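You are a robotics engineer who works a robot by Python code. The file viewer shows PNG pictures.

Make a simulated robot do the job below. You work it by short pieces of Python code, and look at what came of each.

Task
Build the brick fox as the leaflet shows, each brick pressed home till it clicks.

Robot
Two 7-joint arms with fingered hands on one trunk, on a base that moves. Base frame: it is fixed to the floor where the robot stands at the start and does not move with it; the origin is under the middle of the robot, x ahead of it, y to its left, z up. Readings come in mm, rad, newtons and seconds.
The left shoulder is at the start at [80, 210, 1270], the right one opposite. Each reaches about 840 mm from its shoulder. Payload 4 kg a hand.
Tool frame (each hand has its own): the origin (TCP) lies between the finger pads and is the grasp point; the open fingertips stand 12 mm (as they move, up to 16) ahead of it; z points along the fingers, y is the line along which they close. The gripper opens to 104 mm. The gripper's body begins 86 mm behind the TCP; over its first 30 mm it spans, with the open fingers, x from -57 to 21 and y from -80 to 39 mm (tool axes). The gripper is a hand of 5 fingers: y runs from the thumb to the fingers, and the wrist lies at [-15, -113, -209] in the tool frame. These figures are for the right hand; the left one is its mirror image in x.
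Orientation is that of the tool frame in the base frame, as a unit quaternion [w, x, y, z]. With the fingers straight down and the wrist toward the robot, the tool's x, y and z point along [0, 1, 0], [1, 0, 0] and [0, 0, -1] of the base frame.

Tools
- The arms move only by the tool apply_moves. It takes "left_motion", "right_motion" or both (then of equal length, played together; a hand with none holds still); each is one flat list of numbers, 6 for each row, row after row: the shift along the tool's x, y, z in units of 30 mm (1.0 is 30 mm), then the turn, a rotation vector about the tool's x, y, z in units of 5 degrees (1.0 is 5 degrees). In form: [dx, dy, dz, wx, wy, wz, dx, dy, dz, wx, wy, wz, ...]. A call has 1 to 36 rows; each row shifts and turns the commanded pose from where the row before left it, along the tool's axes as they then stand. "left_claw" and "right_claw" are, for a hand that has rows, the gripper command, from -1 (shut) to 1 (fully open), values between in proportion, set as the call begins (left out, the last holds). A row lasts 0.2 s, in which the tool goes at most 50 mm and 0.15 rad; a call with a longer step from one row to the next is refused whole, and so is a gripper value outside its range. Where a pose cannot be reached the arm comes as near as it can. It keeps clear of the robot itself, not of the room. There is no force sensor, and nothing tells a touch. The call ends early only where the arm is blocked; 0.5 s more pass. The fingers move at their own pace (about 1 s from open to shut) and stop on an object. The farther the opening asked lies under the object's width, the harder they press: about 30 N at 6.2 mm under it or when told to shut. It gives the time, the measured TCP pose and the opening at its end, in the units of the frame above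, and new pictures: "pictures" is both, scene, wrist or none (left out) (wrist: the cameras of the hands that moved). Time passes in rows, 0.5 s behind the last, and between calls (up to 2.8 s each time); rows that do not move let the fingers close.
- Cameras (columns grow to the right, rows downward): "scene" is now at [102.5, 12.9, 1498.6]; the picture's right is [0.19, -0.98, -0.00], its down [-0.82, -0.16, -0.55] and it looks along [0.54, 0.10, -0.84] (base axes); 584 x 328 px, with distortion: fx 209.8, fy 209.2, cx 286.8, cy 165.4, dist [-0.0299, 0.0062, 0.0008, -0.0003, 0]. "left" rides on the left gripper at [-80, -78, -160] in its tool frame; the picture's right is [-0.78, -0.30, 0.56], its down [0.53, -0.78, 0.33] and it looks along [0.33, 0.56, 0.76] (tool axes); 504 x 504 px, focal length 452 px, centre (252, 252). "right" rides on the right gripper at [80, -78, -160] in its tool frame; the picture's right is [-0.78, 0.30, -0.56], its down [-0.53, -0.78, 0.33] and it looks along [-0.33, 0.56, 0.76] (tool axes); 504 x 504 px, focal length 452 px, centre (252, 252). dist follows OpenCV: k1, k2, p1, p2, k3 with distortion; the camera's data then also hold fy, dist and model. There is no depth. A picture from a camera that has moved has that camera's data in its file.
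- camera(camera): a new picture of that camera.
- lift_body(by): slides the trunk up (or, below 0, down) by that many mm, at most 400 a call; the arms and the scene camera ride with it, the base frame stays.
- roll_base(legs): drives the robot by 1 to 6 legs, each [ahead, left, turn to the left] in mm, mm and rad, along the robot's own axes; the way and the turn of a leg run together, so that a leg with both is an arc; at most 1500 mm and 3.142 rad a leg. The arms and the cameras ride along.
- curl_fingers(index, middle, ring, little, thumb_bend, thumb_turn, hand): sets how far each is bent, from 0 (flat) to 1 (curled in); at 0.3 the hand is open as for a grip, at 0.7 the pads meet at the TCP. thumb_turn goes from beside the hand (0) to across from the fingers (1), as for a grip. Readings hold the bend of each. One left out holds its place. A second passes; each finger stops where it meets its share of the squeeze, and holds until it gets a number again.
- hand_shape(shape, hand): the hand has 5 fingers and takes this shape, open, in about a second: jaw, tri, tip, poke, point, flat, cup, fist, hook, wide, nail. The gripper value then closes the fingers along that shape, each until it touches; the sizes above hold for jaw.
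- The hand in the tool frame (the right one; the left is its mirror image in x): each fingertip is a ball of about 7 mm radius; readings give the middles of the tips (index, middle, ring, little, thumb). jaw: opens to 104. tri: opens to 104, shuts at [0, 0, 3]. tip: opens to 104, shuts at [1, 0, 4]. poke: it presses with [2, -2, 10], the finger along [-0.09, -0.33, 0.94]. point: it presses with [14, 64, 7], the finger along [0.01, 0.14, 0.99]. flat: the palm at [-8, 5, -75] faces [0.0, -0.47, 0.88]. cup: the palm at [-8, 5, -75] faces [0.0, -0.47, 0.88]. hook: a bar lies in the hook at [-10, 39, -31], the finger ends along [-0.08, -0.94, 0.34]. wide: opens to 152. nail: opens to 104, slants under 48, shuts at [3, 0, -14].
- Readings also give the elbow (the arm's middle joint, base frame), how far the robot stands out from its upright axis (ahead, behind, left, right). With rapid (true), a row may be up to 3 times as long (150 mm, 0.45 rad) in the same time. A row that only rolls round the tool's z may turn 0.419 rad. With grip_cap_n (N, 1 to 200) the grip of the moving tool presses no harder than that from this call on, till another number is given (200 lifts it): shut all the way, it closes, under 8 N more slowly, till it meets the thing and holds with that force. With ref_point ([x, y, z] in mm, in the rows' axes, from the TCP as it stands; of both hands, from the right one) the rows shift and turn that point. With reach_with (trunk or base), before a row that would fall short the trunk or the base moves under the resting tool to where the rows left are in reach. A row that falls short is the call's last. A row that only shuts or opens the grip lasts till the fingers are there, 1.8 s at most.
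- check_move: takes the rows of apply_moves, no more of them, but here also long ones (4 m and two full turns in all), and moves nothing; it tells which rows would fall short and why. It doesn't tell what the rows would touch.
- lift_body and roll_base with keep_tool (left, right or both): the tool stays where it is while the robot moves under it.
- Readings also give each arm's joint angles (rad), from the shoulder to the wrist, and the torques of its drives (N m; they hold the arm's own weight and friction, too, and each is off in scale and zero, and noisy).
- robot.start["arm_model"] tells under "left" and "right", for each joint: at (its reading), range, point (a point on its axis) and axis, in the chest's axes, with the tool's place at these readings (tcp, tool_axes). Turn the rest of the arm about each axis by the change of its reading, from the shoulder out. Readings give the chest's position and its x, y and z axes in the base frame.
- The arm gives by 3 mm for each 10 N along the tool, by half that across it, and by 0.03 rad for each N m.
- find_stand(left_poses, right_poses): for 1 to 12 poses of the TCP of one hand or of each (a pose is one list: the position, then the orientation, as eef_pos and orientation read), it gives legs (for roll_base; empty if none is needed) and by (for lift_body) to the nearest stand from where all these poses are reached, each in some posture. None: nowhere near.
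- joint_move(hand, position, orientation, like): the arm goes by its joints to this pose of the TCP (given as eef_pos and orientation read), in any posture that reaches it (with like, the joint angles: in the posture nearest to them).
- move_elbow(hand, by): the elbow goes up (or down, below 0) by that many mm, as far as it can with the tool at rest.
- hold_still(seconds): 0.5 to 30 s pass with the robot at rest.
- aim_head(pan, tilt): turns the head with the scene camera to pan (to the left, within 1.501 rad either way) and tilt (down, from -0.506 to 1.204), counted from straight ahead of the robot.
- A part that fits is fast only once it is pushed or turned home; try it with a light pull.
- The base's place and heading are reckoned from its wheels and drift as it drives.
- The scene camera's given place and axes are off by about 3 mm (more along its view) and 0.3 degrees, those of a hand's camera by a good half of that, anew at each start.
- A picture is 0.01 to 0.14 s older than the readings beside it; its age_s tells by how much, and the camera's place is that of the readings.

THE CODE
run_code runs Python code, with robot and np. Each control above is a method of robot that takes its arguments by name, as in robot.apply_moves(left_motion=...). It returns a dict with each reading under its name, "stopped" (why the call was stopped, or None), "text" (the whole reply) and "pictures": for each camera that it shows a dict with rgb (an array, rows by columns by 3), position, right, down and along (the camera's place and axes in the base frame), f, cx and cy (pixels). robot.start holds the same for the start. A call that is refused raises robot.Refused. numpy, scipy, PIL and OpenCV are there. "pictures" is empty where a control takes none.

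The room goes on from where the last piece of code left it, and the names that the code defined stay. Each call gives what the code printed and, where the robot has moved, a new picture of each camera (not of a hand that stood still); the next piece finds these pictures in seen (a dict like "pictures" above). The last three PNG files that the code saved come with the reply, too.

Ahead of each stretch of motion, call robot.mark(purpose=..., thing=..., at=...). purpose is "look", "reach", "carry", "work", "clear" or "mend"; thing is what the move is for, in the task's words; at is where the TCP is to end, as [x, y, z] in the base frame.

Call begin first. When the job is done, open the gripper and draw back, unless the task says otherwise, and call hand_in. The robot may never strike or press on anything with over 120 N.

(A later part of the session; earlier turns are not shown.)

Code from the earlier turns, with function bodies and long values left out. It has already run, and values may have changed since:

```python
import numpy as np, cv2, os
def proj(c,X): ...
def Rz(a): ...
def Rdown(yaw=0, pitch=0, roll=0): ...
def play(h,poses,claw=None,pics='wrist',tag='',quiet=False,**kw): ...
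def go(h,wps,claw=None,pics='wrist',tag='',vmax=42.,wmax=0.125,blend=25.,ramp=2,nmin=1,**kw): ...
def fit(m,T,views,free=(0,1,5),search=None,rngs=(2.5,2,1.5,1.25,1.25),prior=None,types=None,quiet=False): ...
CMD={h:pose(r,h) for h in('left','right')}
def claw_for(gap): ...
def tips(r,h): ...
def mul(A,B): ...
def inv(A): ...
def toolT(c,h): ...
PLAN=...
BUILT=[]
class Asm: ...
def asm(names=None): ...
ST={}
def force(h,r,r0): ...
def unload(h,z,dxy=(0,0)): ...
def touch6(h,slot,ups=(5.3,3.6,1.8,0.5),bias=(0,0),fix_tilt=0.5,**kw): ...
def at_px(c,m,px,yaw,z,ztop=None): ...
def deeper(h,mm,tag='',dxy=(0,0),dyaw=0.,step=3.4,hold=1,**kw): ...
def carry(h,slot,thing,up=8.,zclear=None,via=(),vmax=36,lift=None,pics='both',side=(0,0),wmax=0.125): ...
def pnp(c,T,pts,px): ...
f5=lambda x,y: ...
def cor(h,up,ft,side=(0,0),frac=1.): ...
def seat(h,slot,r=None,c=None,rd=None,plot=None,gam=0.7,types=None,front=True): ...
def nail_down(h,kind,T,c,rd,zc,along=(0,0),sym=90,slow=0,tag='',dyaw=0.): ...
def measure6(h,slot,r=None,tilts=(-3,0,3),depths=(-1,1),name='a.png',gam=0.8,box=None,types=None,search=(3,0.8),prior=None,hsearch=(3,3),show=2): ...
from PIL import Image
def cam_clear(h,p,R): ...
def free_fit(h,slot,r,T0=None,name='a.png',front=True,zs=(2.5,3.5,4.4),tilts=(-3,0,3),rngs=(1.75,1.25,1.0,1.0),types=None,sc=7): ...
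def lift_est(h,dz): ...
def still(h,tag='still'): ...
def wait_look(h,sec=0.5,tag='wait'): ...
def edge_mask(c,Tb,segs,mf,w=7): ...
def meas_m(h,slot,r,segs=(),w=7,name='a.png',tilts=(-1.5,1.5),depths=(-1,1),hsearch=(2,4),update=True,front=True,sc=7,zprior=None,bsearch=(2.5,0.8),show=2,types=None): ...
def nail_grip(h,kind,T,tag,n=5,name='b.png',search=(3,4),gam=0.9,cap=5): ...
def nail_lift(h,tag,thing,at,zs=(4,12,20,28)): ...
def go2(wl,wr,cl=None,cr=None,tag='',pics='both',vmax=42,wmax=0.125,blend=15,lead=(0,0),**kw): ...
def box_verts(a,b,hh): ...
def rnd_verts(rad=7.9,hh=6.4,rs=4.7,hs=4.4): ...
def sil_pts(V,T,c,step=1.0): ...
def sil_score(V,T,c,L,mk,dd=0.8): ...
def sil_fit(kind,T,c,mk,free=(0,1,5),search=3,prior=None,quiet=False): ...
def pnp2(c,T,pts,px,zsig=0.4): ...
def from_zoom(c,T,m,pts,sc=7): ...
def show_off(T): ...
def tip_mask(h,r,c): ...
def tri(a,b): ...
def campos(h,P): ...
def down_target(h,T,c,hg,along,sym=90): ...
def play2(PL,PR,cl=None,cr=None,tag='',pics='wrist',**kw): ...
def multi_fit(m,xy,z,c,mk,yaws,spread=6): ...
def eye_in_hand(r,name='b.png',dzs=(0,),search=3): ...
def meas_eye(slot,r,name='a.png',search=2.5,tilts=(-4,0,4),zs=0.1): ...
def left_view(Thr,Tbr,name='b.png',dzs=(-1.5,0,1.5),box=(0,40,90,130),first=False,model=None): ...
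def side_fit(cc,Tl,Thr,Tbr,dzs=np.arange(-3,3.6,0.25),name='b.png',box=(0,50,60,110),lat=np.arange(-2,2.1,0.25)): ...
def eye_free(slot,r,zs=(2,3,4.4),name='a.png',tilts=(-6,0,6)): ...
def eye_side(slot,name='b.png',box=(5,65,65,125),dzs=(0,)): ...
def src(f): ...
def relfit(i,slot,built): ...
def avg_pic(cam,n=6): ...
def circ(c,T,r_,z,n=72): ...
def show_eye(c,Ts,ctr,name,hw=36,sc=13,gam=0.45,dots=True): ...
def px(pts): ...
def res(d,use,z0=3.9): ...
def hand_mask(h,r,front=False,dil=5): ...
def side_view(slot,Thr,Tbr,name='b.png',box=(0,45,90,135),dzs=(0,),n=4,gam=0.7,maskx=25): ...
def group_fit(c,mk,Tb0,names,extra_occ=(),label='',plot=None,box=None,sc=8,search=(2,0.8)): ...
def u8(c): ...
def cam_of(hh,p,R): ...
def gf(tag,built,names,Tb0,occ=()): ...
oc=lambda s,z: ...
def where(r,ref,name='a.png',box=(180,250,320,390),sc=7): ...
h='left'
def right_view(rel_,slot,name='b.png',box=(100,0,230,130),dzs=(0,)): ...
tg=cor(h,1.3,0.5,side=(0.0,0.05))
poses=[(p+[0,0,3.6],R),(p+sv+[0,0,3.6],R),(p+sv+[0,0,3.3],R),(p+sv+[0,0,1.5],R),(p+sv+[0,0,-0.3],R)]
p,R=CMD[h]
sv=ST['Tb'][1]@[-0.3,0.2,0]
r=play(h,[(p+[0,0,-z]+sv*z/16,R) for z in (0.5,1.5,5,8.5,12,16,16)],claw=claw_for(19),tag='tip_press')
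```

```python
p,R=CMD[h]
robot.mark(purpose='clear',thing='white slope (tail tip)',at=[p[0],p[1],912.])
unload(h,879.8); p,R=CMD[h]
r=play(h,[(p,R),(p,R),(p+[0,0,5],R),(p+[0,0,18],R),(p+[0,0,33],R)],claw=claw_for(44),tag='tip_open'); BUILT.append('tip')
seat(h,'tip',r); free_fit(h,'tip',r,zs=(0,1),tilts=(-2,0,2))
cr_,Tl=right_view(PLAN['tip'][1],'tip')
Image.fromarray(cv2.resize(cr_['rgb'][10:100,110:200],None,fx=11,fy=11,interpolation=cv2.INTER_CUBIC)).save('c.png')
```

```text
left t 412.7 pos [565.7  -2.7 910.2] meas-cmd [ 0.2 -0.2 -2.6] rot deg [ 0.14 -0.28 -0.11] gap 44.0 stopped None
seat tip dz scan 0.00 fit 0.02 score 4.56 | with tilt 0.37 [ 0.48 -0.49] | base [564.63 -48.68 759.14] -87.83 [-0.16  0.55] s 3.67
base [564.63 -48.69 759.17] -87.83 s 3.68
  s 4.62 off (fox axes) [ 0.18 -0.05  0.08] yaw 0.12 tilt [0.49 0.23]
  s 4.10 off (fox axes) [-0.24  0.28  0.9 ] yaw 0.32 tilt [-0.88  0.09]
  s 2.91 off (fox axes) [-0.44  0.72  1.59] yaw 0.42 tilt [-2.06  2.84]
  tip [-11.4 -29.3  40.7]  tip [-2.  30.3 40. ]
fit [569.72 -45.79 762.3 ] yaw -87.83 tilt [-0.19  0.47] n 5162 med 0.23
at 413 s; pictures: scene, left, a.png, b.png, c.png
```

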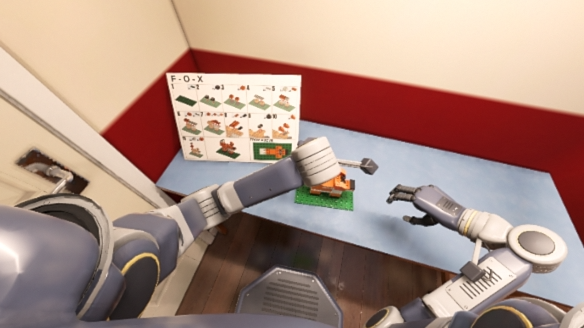

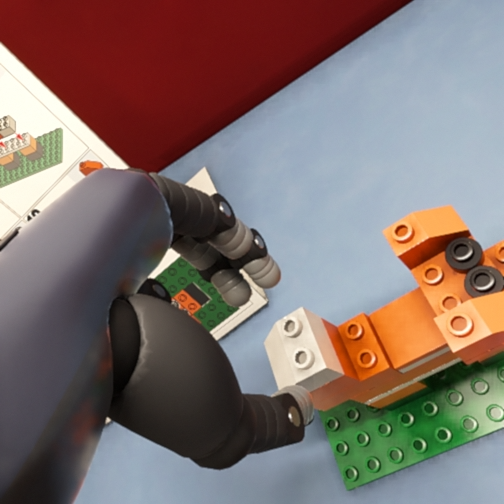

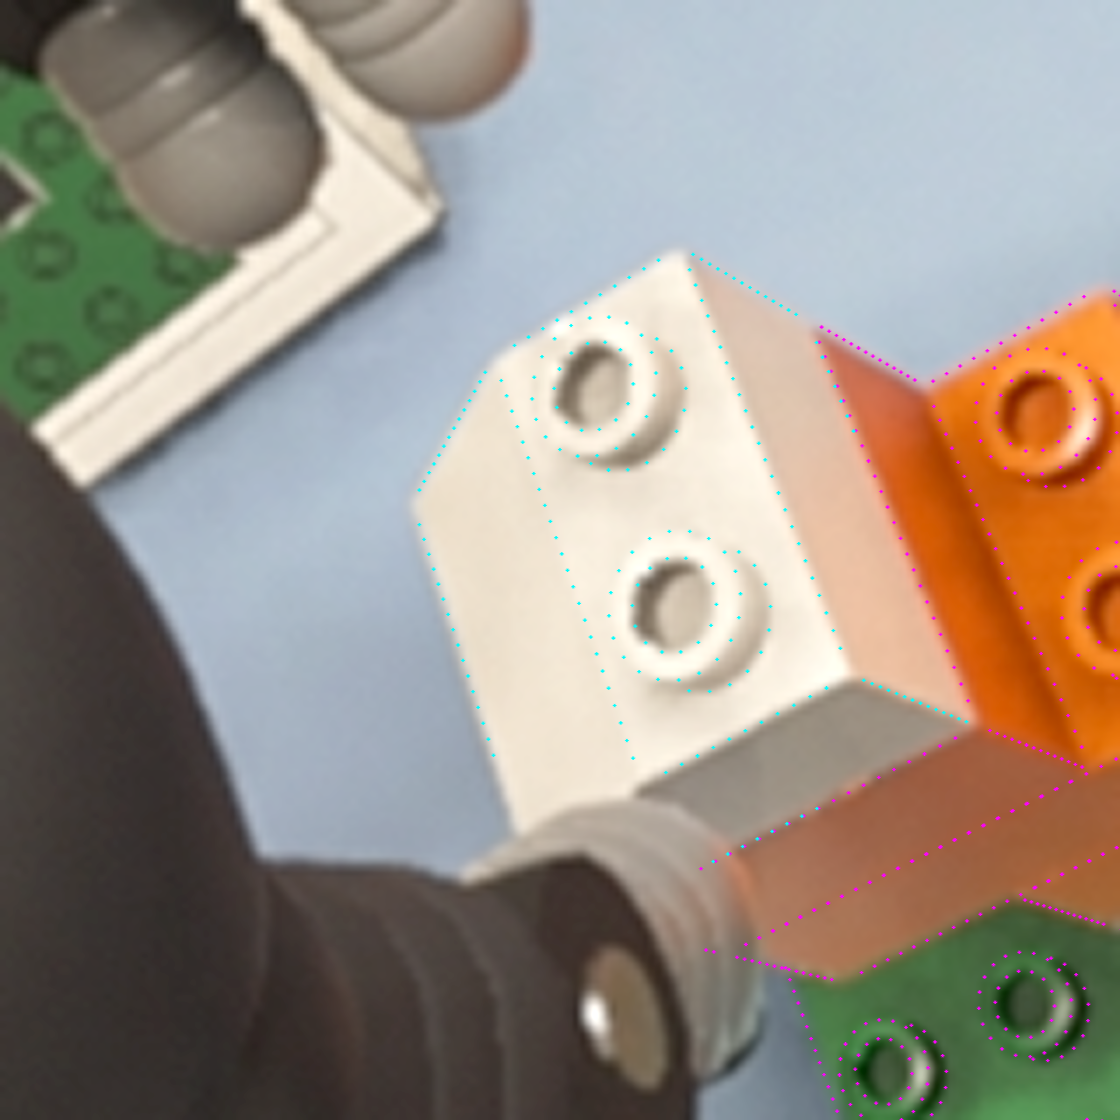

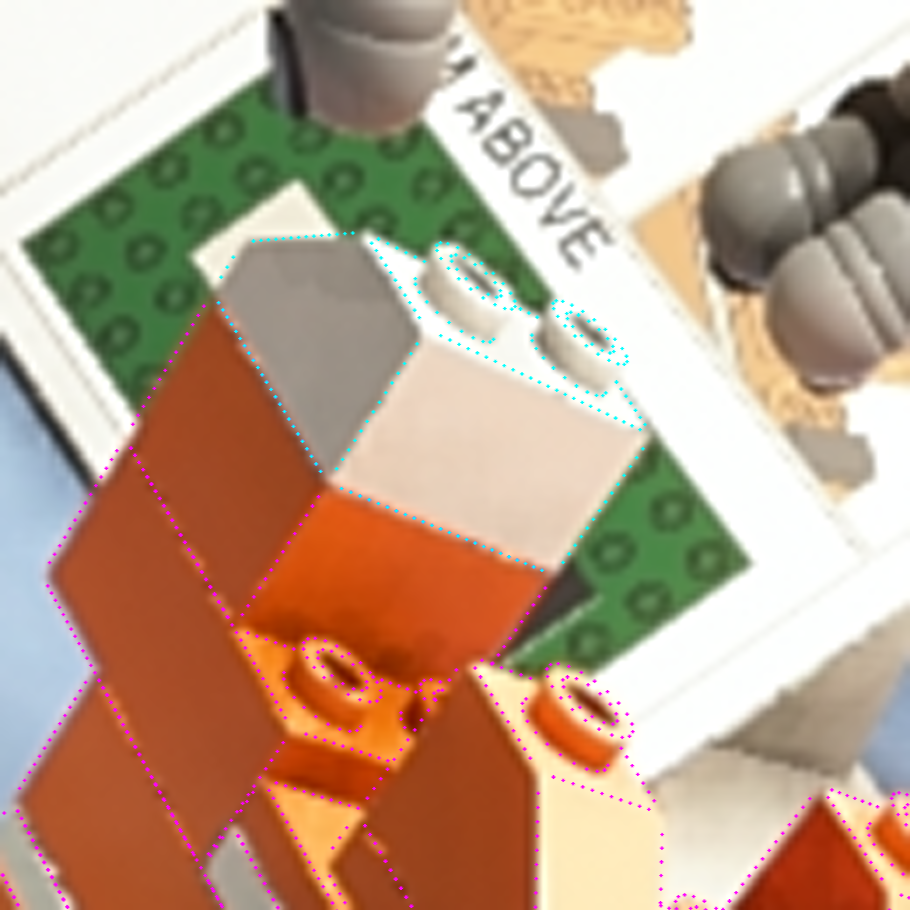

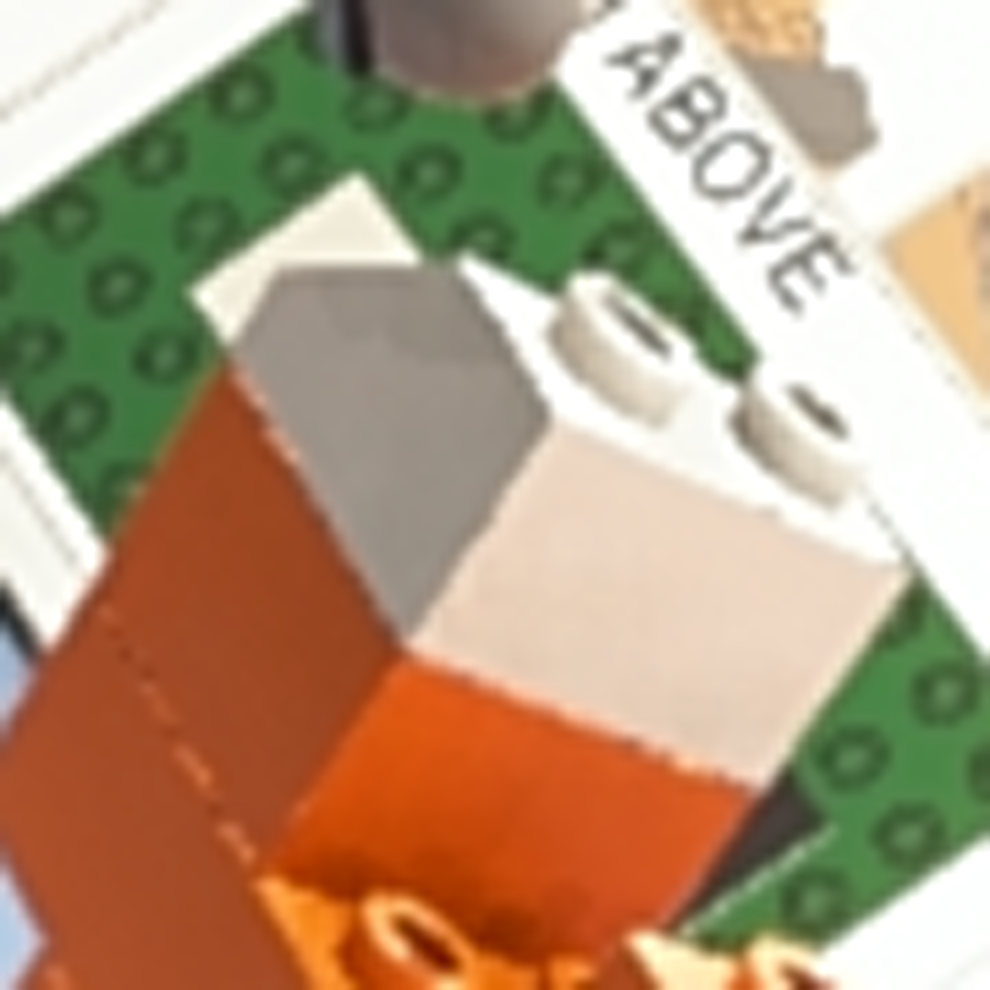

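```python
cl=u8(avg_pic('left',8)); cr_=u8(avg_pic('right',8)); ml=hand_mask('left',r); mr=hand_mask('right',r).copy()
for names in (['tip'],['tail','tip'],['rump','tail','tip'],['brow','eyeN','eyeF','earF','earN']):
    group_fit(cl,ml,ST['Tb'],names,label='left ')
    group_fit(cr_,mr,ST['TBfar'],names,label='right')
Image.fromarray(cv2.resize(cl['rgb'][295:425,255:385],None,fx=8,fy=8,interpolation=cv2.INTER_CUBIC)).save('a.png')
Image.fromarray(cv2.resize(cr_['rgb'][20:260,70:260],None,fx=5,fy=5,interpolation=cv2.INTER_CUBIC)).save('b.png')
```

```text
left  group tip off [-0.12 -0.03  0.2 ] rot (about fox x,y,z) [0.38 0.6  0.11] s 4.43 -> 4.53 base tilt [-0.17  0.59]
right group tip off [-0.03  0.01  0.09] rot (about fox x,y,z) [0.64 0.85 0.13] s 5.54 -> 5.67 base tilt [-0.19  0.48]
left  group tail off [-0.21 -0.03  0.42] rot (about fox x,y,z) [0.33 0.45 0.05] s 3.92 -> 4.06 base tilt [-0.14  0.61]
right group tail off [-0.06  0.03  0.1 ] rot (about fox x,y,z) [0.36 0.39 0.06] s 4.75 -> 4.79 base tilt [-0.19  0.49]
left  group rump off [-0.19 -0.1   0.38] rot (about fox x,y,z) [ 0.2  0.3 -0.1] s 3.50 -> 3.57 base tilt [-0.15  0.63]
right group rump off [0.01 0.15 0.21] rot (about fox x,y,z) [ 0.71  0.72 -0.17] s 3.82 -> 3.93 base tilt [-0.19  0.47]
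left  group brow off [0.15 0.18 0.05] rot (about fox x,y,z) [ 0.22 -0.15  0.03] s 4.09 -> 4.16 base tilt [-0.18  0.57]
right group brow off [ 0.1   0.37 -0.06] rot (about fox x,y,z) [ 0.07 -1.04  0.13] s 3.79 -> 3.95 base tilt [-0.18  0.45]
at 413 s; pictures: a.png, b.png
```

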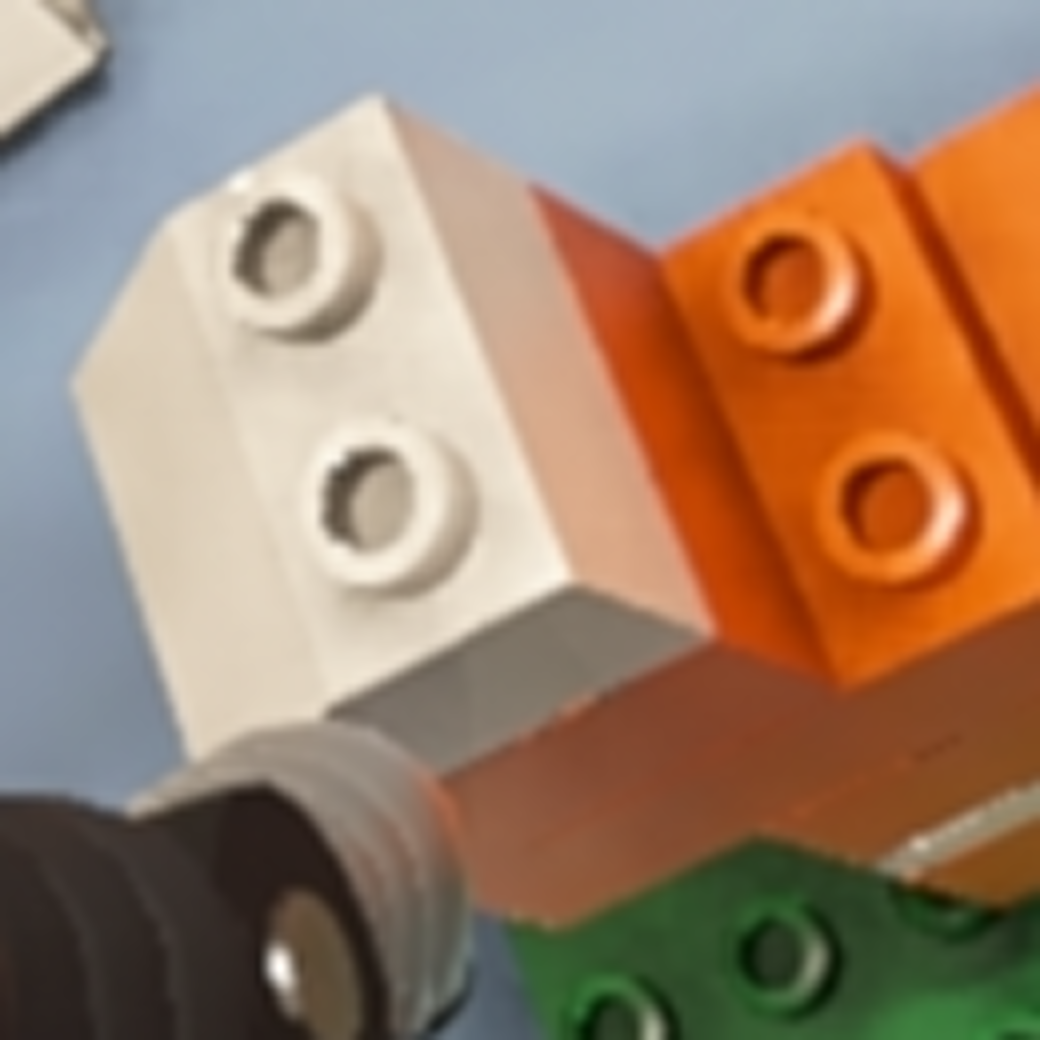

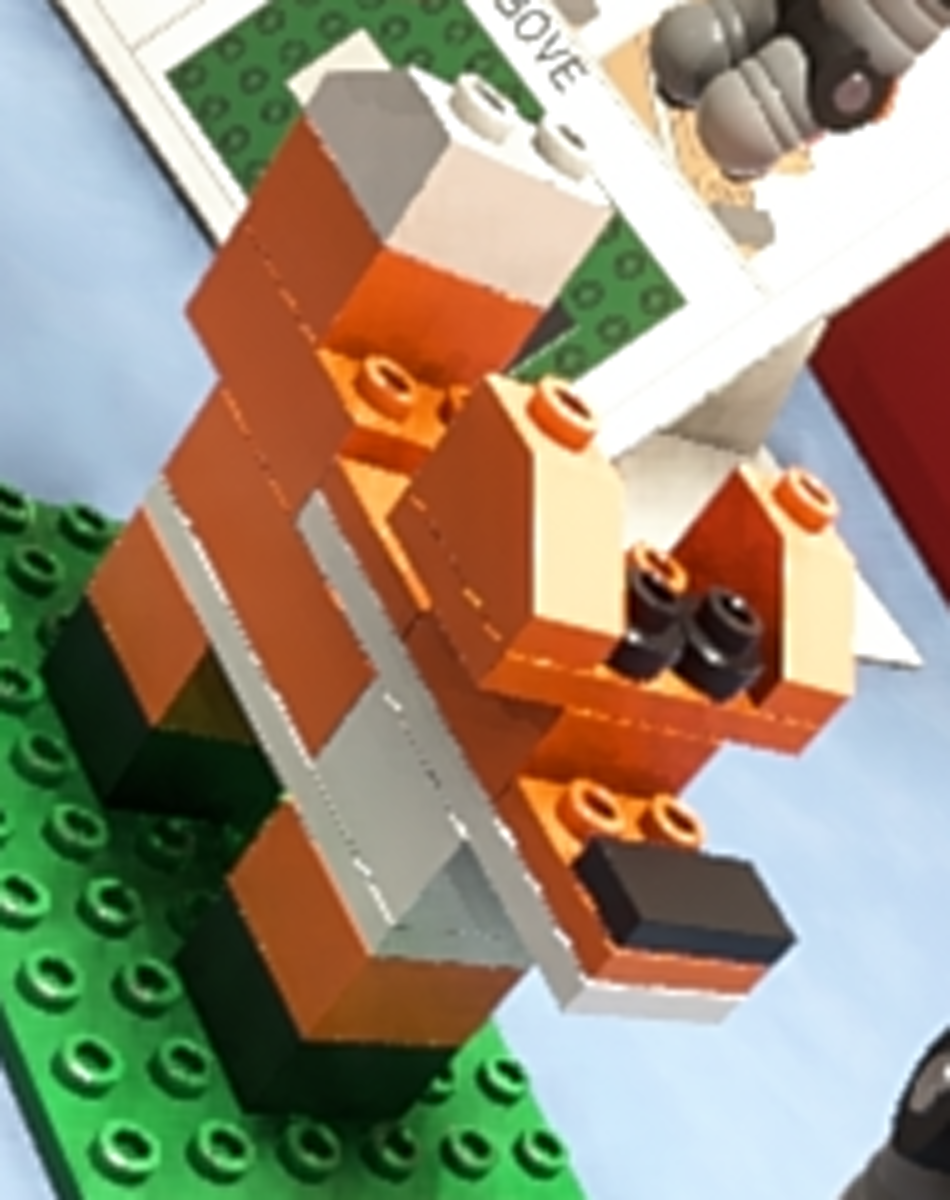

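```python
p,R=CMD[h]; Tb=ST['Tb']; Tt=toolT(cl,h); cur=Tb[1].T@(Tt[0]-Tb[0]); print('TCP now',np.round(cur,1))
sv=Tb[1]@(np.array([-49.0,-0.5,145.6])-cur); print(sv); hz=np.r_[sv[:2],0]
robot.mark(purpose='work',thing='white slope (tail tip)',at=(p+sv).tolist())
r=robot.hand_shape(shape='tip',hand='left'); ST['r0']=r
r=play(h,[(p+hz*0.3,R),(p+hz*0.7,R),(p+hz,R),(p+hz,R),(p+hz,R),(p+hz+[0,0,sv[2]*0.3],R),(p+hz+[0,0,sv[2]*0.7],R),(p+sv,R)],claw=-1,grip_cap_n=12,tag='tip_push1'); tips(r,h); print(force(h,r,ST['r0']))
where(r,(-48,0,108.8),box=(200,260,340,400))
cr_=u8(avg_pic('right',4)); Image.fromarray(cv2.resize(cr_['rgb'][0:100,110:210],None,fx=10,fy=10,interpolation=cv2.INTER_CUBIC)).save('c.png')
```

```text
TCP now [-4.570e+01  1.000e-01  1.526e+02]
[-0.78978736  3.29437634 -6.9914697 ]
left t 415.7 pos [5.644e+02 4.000e-01 9.059e+02] meas-cmd [-0.3 -0.4  0.1] rot deg [ 0.14 -0.28 -0.11] gap 46.7 stopped None
tips [[0.7, 26.0, 3.8], [8.7, -3.2, -47.3], [25.1, -6.6, -55.5], [35.3, -8.1, -61.7], [-0.1, -37.1, 4.2]] bend [0.55, 0.93, 0.95, 0.96, 0.47, 1.0]
[-0.9  0.6  0.4]
base [567.3 -47.4 758.8] -87.91 s 3.66 tips [array([-1.6, 25.2, 35.8]), array([ -0.3, -37.8,  32.8])]
at 417 s; pictures: scene, left, a.png, c.png
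```

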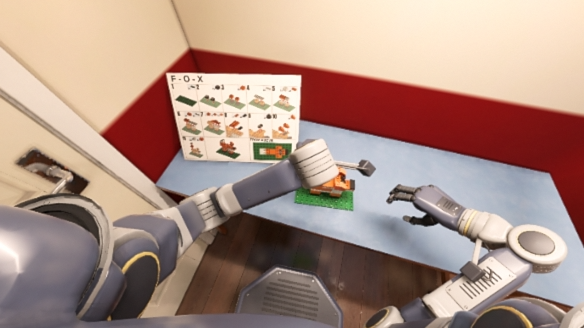

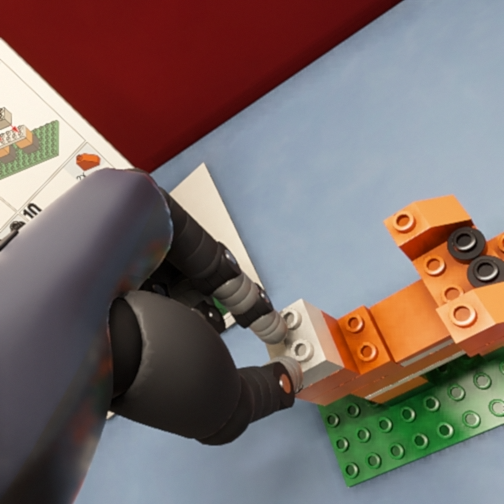

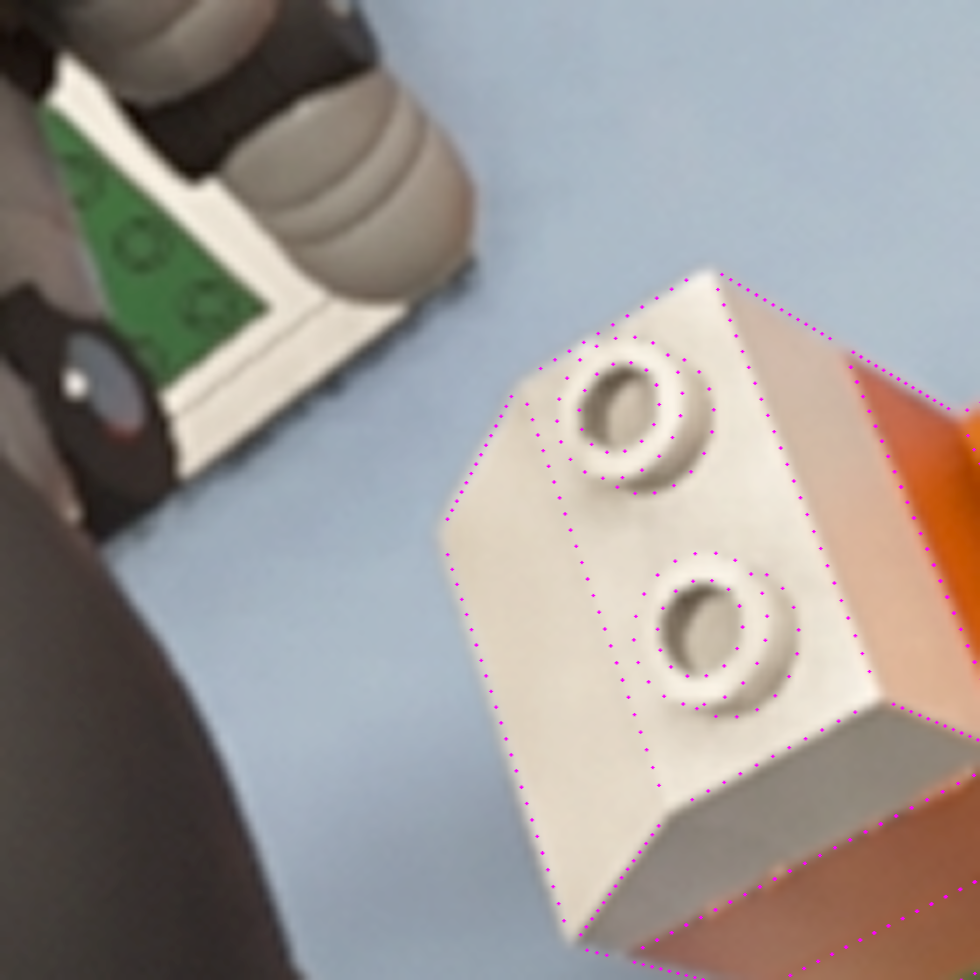

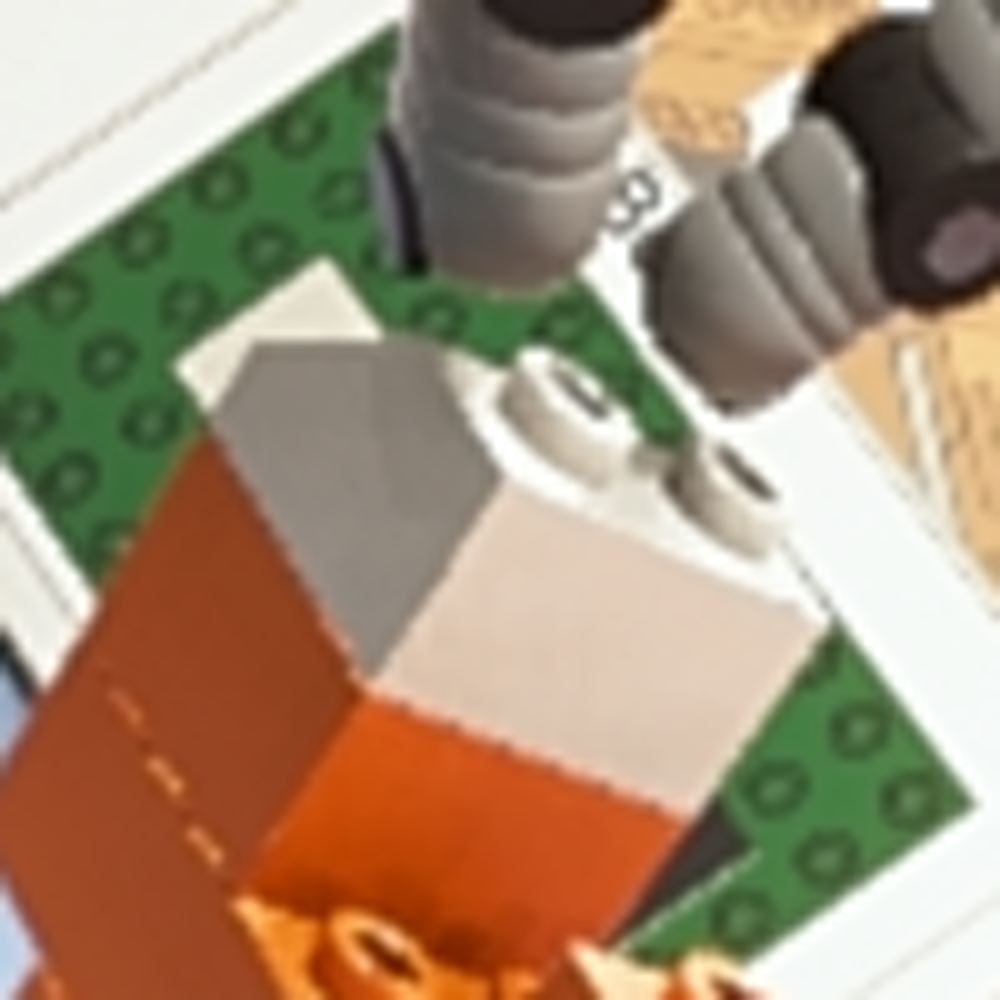

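```python
r=wait_look(h,0.8,'tip_push1b'); tips(r,h); print(r['left_finger_gap'],force(h,r,ST['r0'])); ST['r0']=r
where(r,(-48,0,108.8),box=(200,260,340,400))
cr_=u8(avg_pic('right',4)); Image.fromarray(cv2.resize(cr_['rgb'][0:100,110:210],None,fx=10,fy=10,interpolation=cv2.INTER_CUBIC)).save('c.png')
```

```text
tips [[-2.2, 4.8, 3.8], [8.7, -3.2, -47.3], [25.1, -6.6, -55.5], [35.3, -8.1, -61.7], [0.0, -7.4, 4.1]] bend [0.69, 0.93, 0.95, 0.96, 0.7, 1.0]
0.0 [-0.5  0.3  0.3]
base [567.4 -47.4 758.6] -87.92 s 3.64 tips [array([ 1.4,  4. , 35.1]), array([-0.7, -8.2, 34.4])]
at 418 s; pictures: scene, left, a.png, c.png
```

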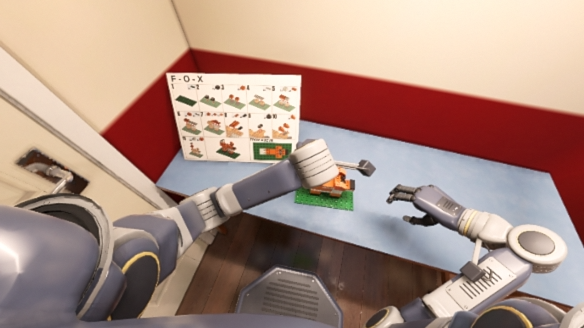

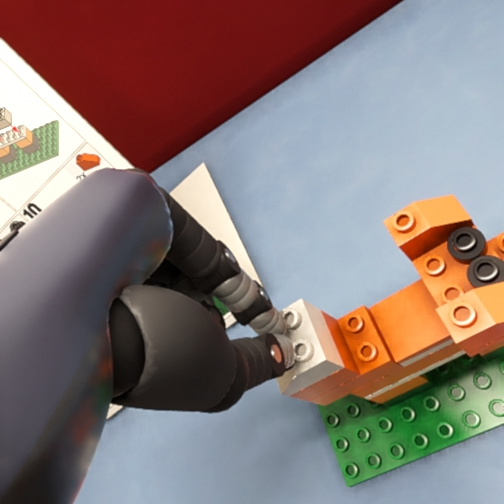

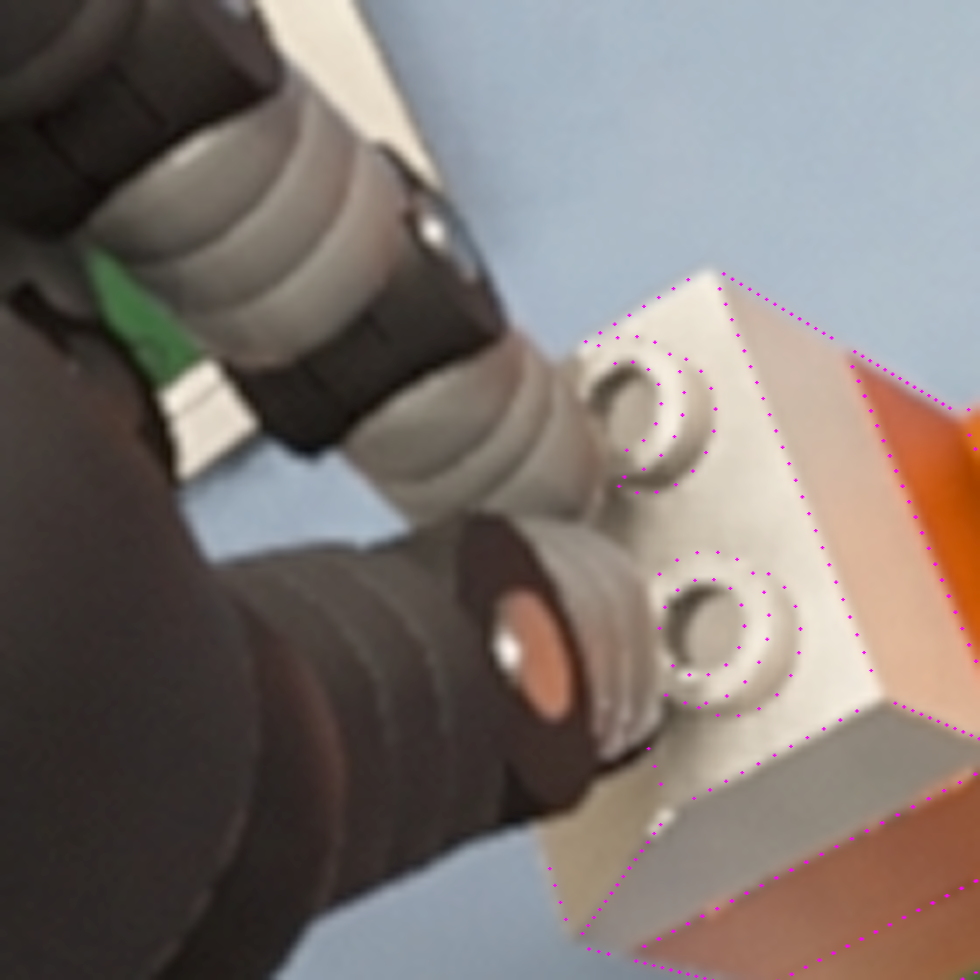

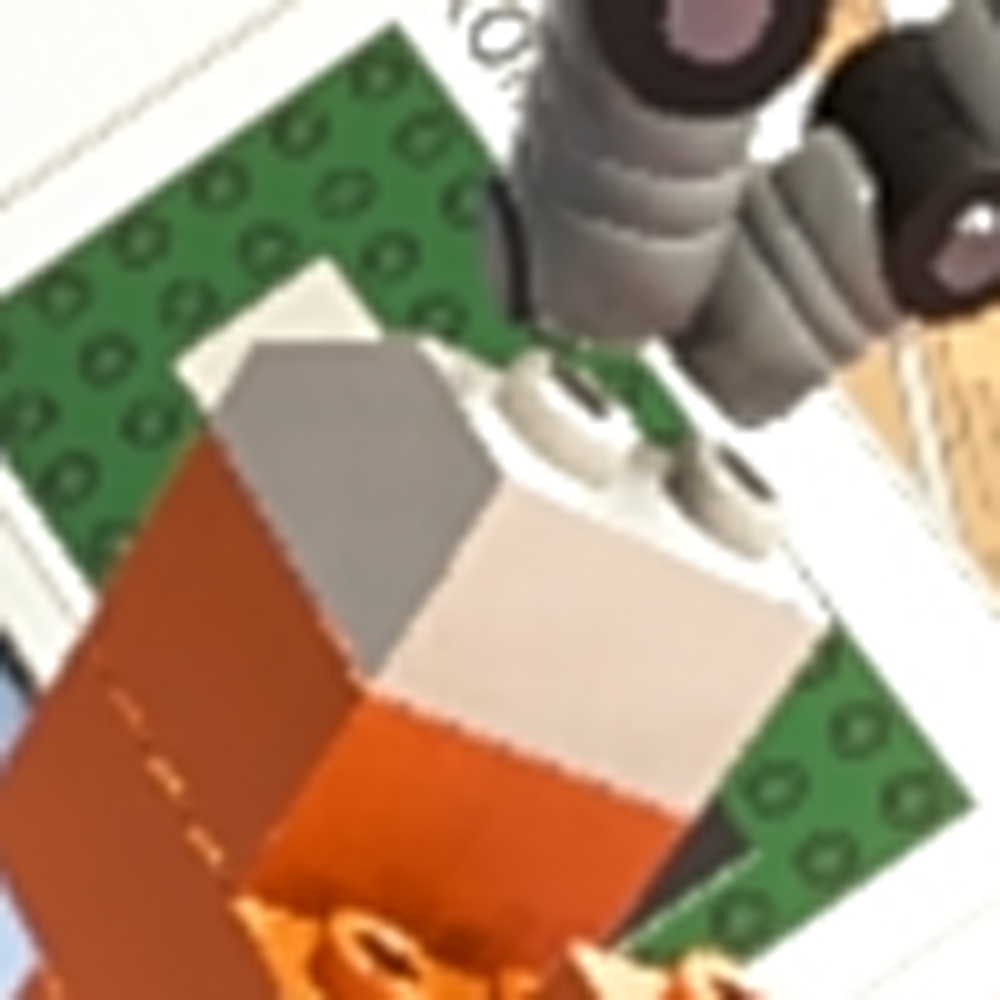

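```python
p,R=CMD[h]; sv=ST['Tb'][1]@[1.2,0.7,0]; sv[2]=0
r=play(h,[(p+sv+[0,0,-z],R) for z in (0.8,3,6.5,10,13.5,16.5,16.5)],tag='tip_press2'); tips(r,h); print(force(h,r,ST['r0']))
where(r,(-48,0,108.8),box=(200,260,340,400))
cr_=u8(avg_pic('right',6)); Image.fromarray(cv2.resize(cr_['rgb'][0:100,110:210],None,fx=10,fy=10,interpolation=cv2.INTER_CUBIC)).save('c.png')
for names in (['tip'],['tail','tip'],['rump','tail','tip']): group_fit(cr_,mr,ST['TBfar'],names,label='right')
```

```text
left t 419.4 pos [ 5.669e+02 -7.000e-01  9.028e+02] meas-cmd [ 1.5 -0.3 13.5] rot deg [-0.55 -1.67  0.05] gap 0.0 stopped None
tips [[-1.8, 0.7, 3.5], [8.5, -1.9, -58.8], [24.7, -5.3, -65.0], [37.3, -5.1, -69.4], [1.6, -8.5, 2.8]] bend [0.71, 1.0, 1.0, 1.0, 0.7, 1.0]
[ -0.4  -2.3 -29.5]
base [566.3 -48.6 758.6] -87.95 s 3.58 tips [array([ 1.6,  2.5, 32.8]), array([-1.7, -6.8, 32.9])]
right group tip off [-0.02  0.01  0.03] rot (about fox x,y,z) [0.86 1.13 0.04] s 5.07 -> 5.37 base tilt [-0.2  0.5]
right group tail off [-0.1  -0.    0.17] rot (about fox x,y,z) [0.78 0.96 0.06] s 4.48 -> 4.62 base tilt [-0.2   0.52]
right group rump off [0.01 0.17 0.2 ] rot (about fox x,y,z) [ 0.95  0.9  -0.04] s 3.67 -> 3.82 base tilt [-0.19  0.5 ]
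at 419 s; pictures: scene, left, a.png, c.png
```

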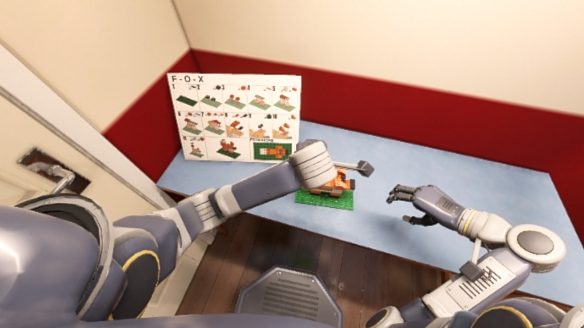

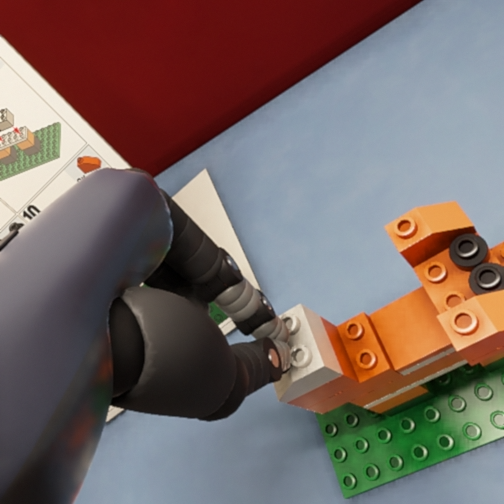

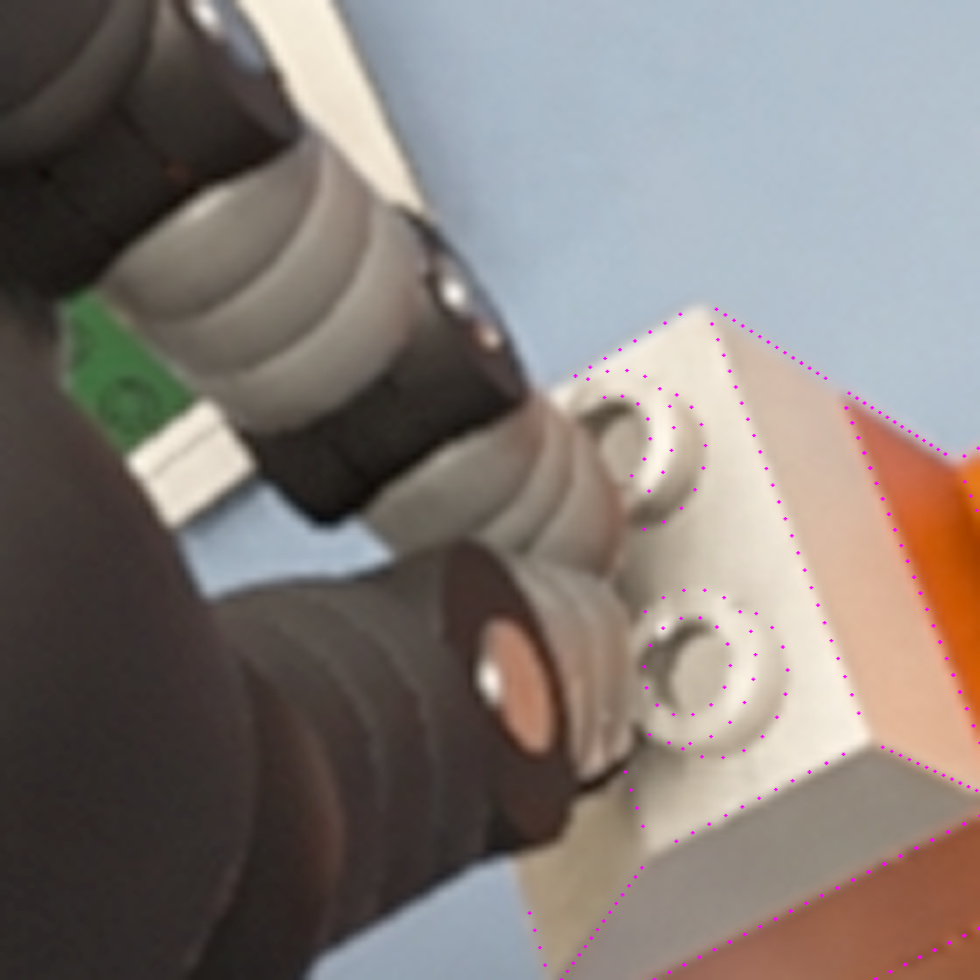

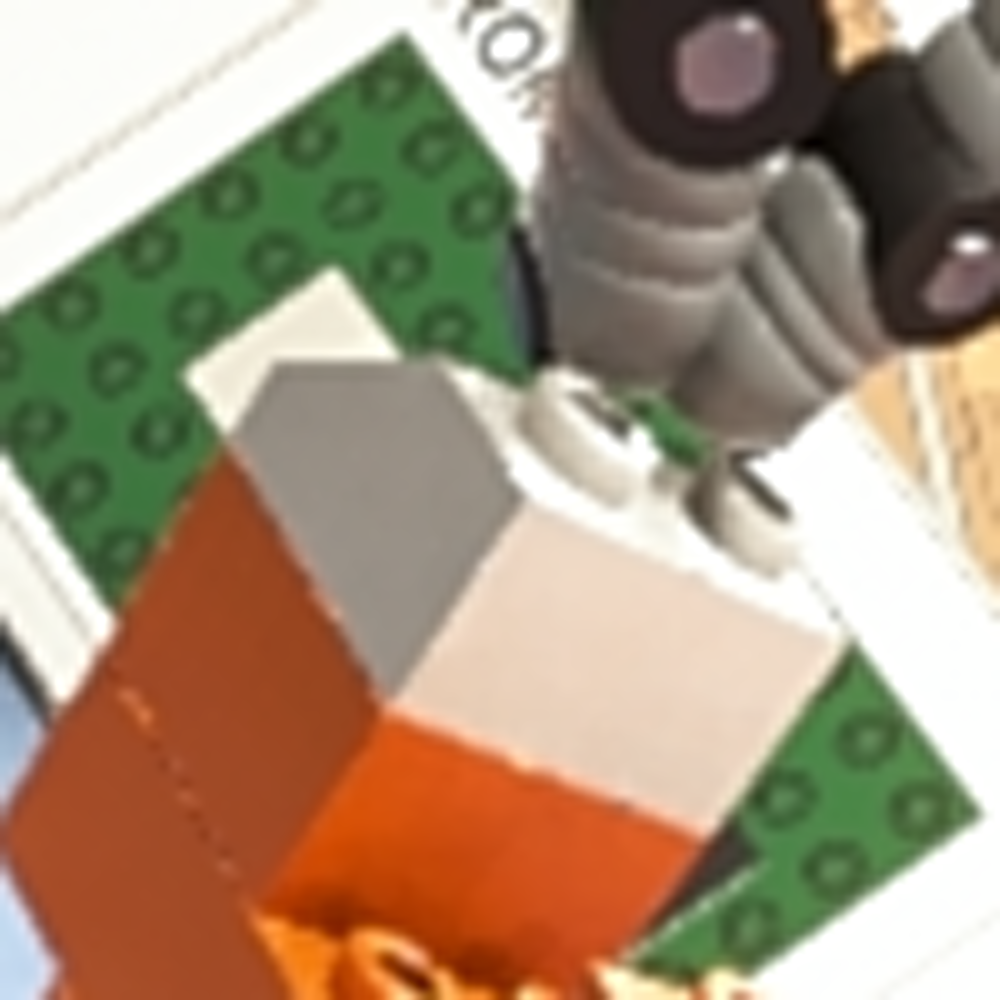

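```python
Tb=ST['TBleft']; fp=np.array([[x,y,z] for x,y,z in ((-64,-16,130),(-64,16,130),(80,-16,70),(80,16,90),(16,32,126),(16,-32,126),(48,-16,6),(-48,-16,6),(-48,16,6))])@Tb[1].T+Tb[0]
rr=dict(r); rr['left_fingertips']=[[0,40,4],[8,-3,-47],[25,-7,-55],[35,-8,-61],[0,-40,3]]; mk_=hand_mask('left',rr); best=[]
for x in (460,500,530):
  for y in (170,200,230):
    for z in (850,880,910):
      for yw in (-60,-75,-90):
        for pt in (10,20,30):
          R_=Rdown(yw,pt,0); cq=cam_of('left',(x,y,z),R_); Y=(fp-cq['position'])@np.array([cq['right'],cq['down'],cq['along']]).T; uv=Y[:,:2]/Y[:,2:]*451.7+252
          if uv.min()>8 and uv.max()<495 and not mk_[uv[:,1].astype(int),uv[:,0].astype(int)].any():
              v=cq['position']-fp.mean(0); best.append((round(np.linalg.norm(v)),x,y,z,yw,pt,round(np.degrees(np.arcsin(v[2]/np.linalg.norm(v)))),round(np.degrees(np.arctan2(v[1],v[0])))))
print(sorted(best,key=lambda b:b[0])[:20])
```

```text
[(373, 530, 170, 850, -60, 30, 18, 120), (375, 530, 170, 880, -60, 20, 26, 120), (378, 500, 170, 850, -60, 20, 21, 124), (379, 500, 170, 850, -75, 10, 25, 120), (379, 530, 170, 850, -90, 10, 25, 110), (380, 530, 170, 850, -75, 20, 21, 114), (380, 530, 170, 880, -75, 10, 29, 115), (381, 530, 170, 910, -60, 10, 35, 120), (383, 530, 170, 880, -60, 30, 22, 120), (388, 500, 170, 850, -60, 30, 17, 124), (389, 530, 170, 910, -60, 20, 30, 120), (390, 500, 170, 880, -60, 20, 25, 124), (390, 530, 170, 850, -75, 30, 17, 114), (392, 500, 170, 850, -75, 20, 20, 119), (392, 530, 170, 880, -75, 20, 25, 114), (393, 500, 170, 880, -75, 10, 29, 120), (394, 500, 170, 910, -60, 10, 33, 125), (395, 530, 170, 910, -60, 30, 26, 120), (396, 530, 170, 910, -75, 10, 33, 115), (398, 500, 170, 880, -60, 30, 21, 124)]
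at 419 s; pictures: none, as the robot has not moved
```

```python
p,R=CMD[h]
robot.mark(purpose='clear',thing='brick fox',at=[500.,175.,870.])
play(h,[(p+[0,0,z],R) for z in (6,13,21,31)],pics=None,quiet=True); p,R=CMD[h]
r=go(h,[(p+[-8,30,10],Rdown(-8,2,0)),((520,125,915),Rdown(-45,14,0)),((500,178,870),Rdown(-65,20,0))],claw=claw_for(80),grip_cap_n=200,pics='both',tag='done',blend=18)
cl=u8(avg_pic('left',8)); cr_=u8(avg_pic('right',8))
ml=hand_mask('left',r); mr=hand_mask('right',r)
Tl=fit(asm(),(np.array([565.,-47.5,758.5]),Rz(-87.9)),[(cl,(),ml)],search=(7,1.5)); Tl=fit(asm(),Tl,[(cl,(),ml)],free=range(6),prior=(9,9,9,.5,.5,3))
def crop_up(c,T,name,up=None,sc=5):
    uv=proj(c,np.array([[x,y,z] for x in(-96,96) for y in(-48,48) for z in (0,)]+[[x,y,135] for x in(-64,50) for y in(-32,32)])@T[1].T+T[0])
    a,b=proj(c,T[0]),proj(c,T[0]+[0,0,100]); ang=np.degrees(np.arctan2(b[0]-a[0],-(b[1]-a[1]))); ctr=(a+b)/2
    M=cv2.getRotationMatrix2D((float(ctr[0]),float(ctr[1])),ang,sc); M[:,2]+=np.array([600,550])-ctr
    Image.fromarray(cv2.warpAffine(c['rgb'],M,(1200,1100),flags=cv2.INTER_CUBIC)).save(name)
crop_up(cl,Tl,'a.png'); crop_up(cr_,ST['TBfar'],'b.png')
```

```text
left t 424.1 pos [499.9 175.9 869.2] meas-cmd [-0.1 -2.1 -0.8] rot deg [ 0.14 -0.29 -0.2 ] gap 79.2 stopped None
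fit [565.86 -50.35 758.5 ] yaw -87.99 tilt [-0.  0.] n 4845 med 0.28
fit [564.53 -48.6  759.93] yaw -87.96 tilt [0.07 0.55] n 4994 med 0.21
at 424 s; pictures: scene, left, a.png, b.png
```

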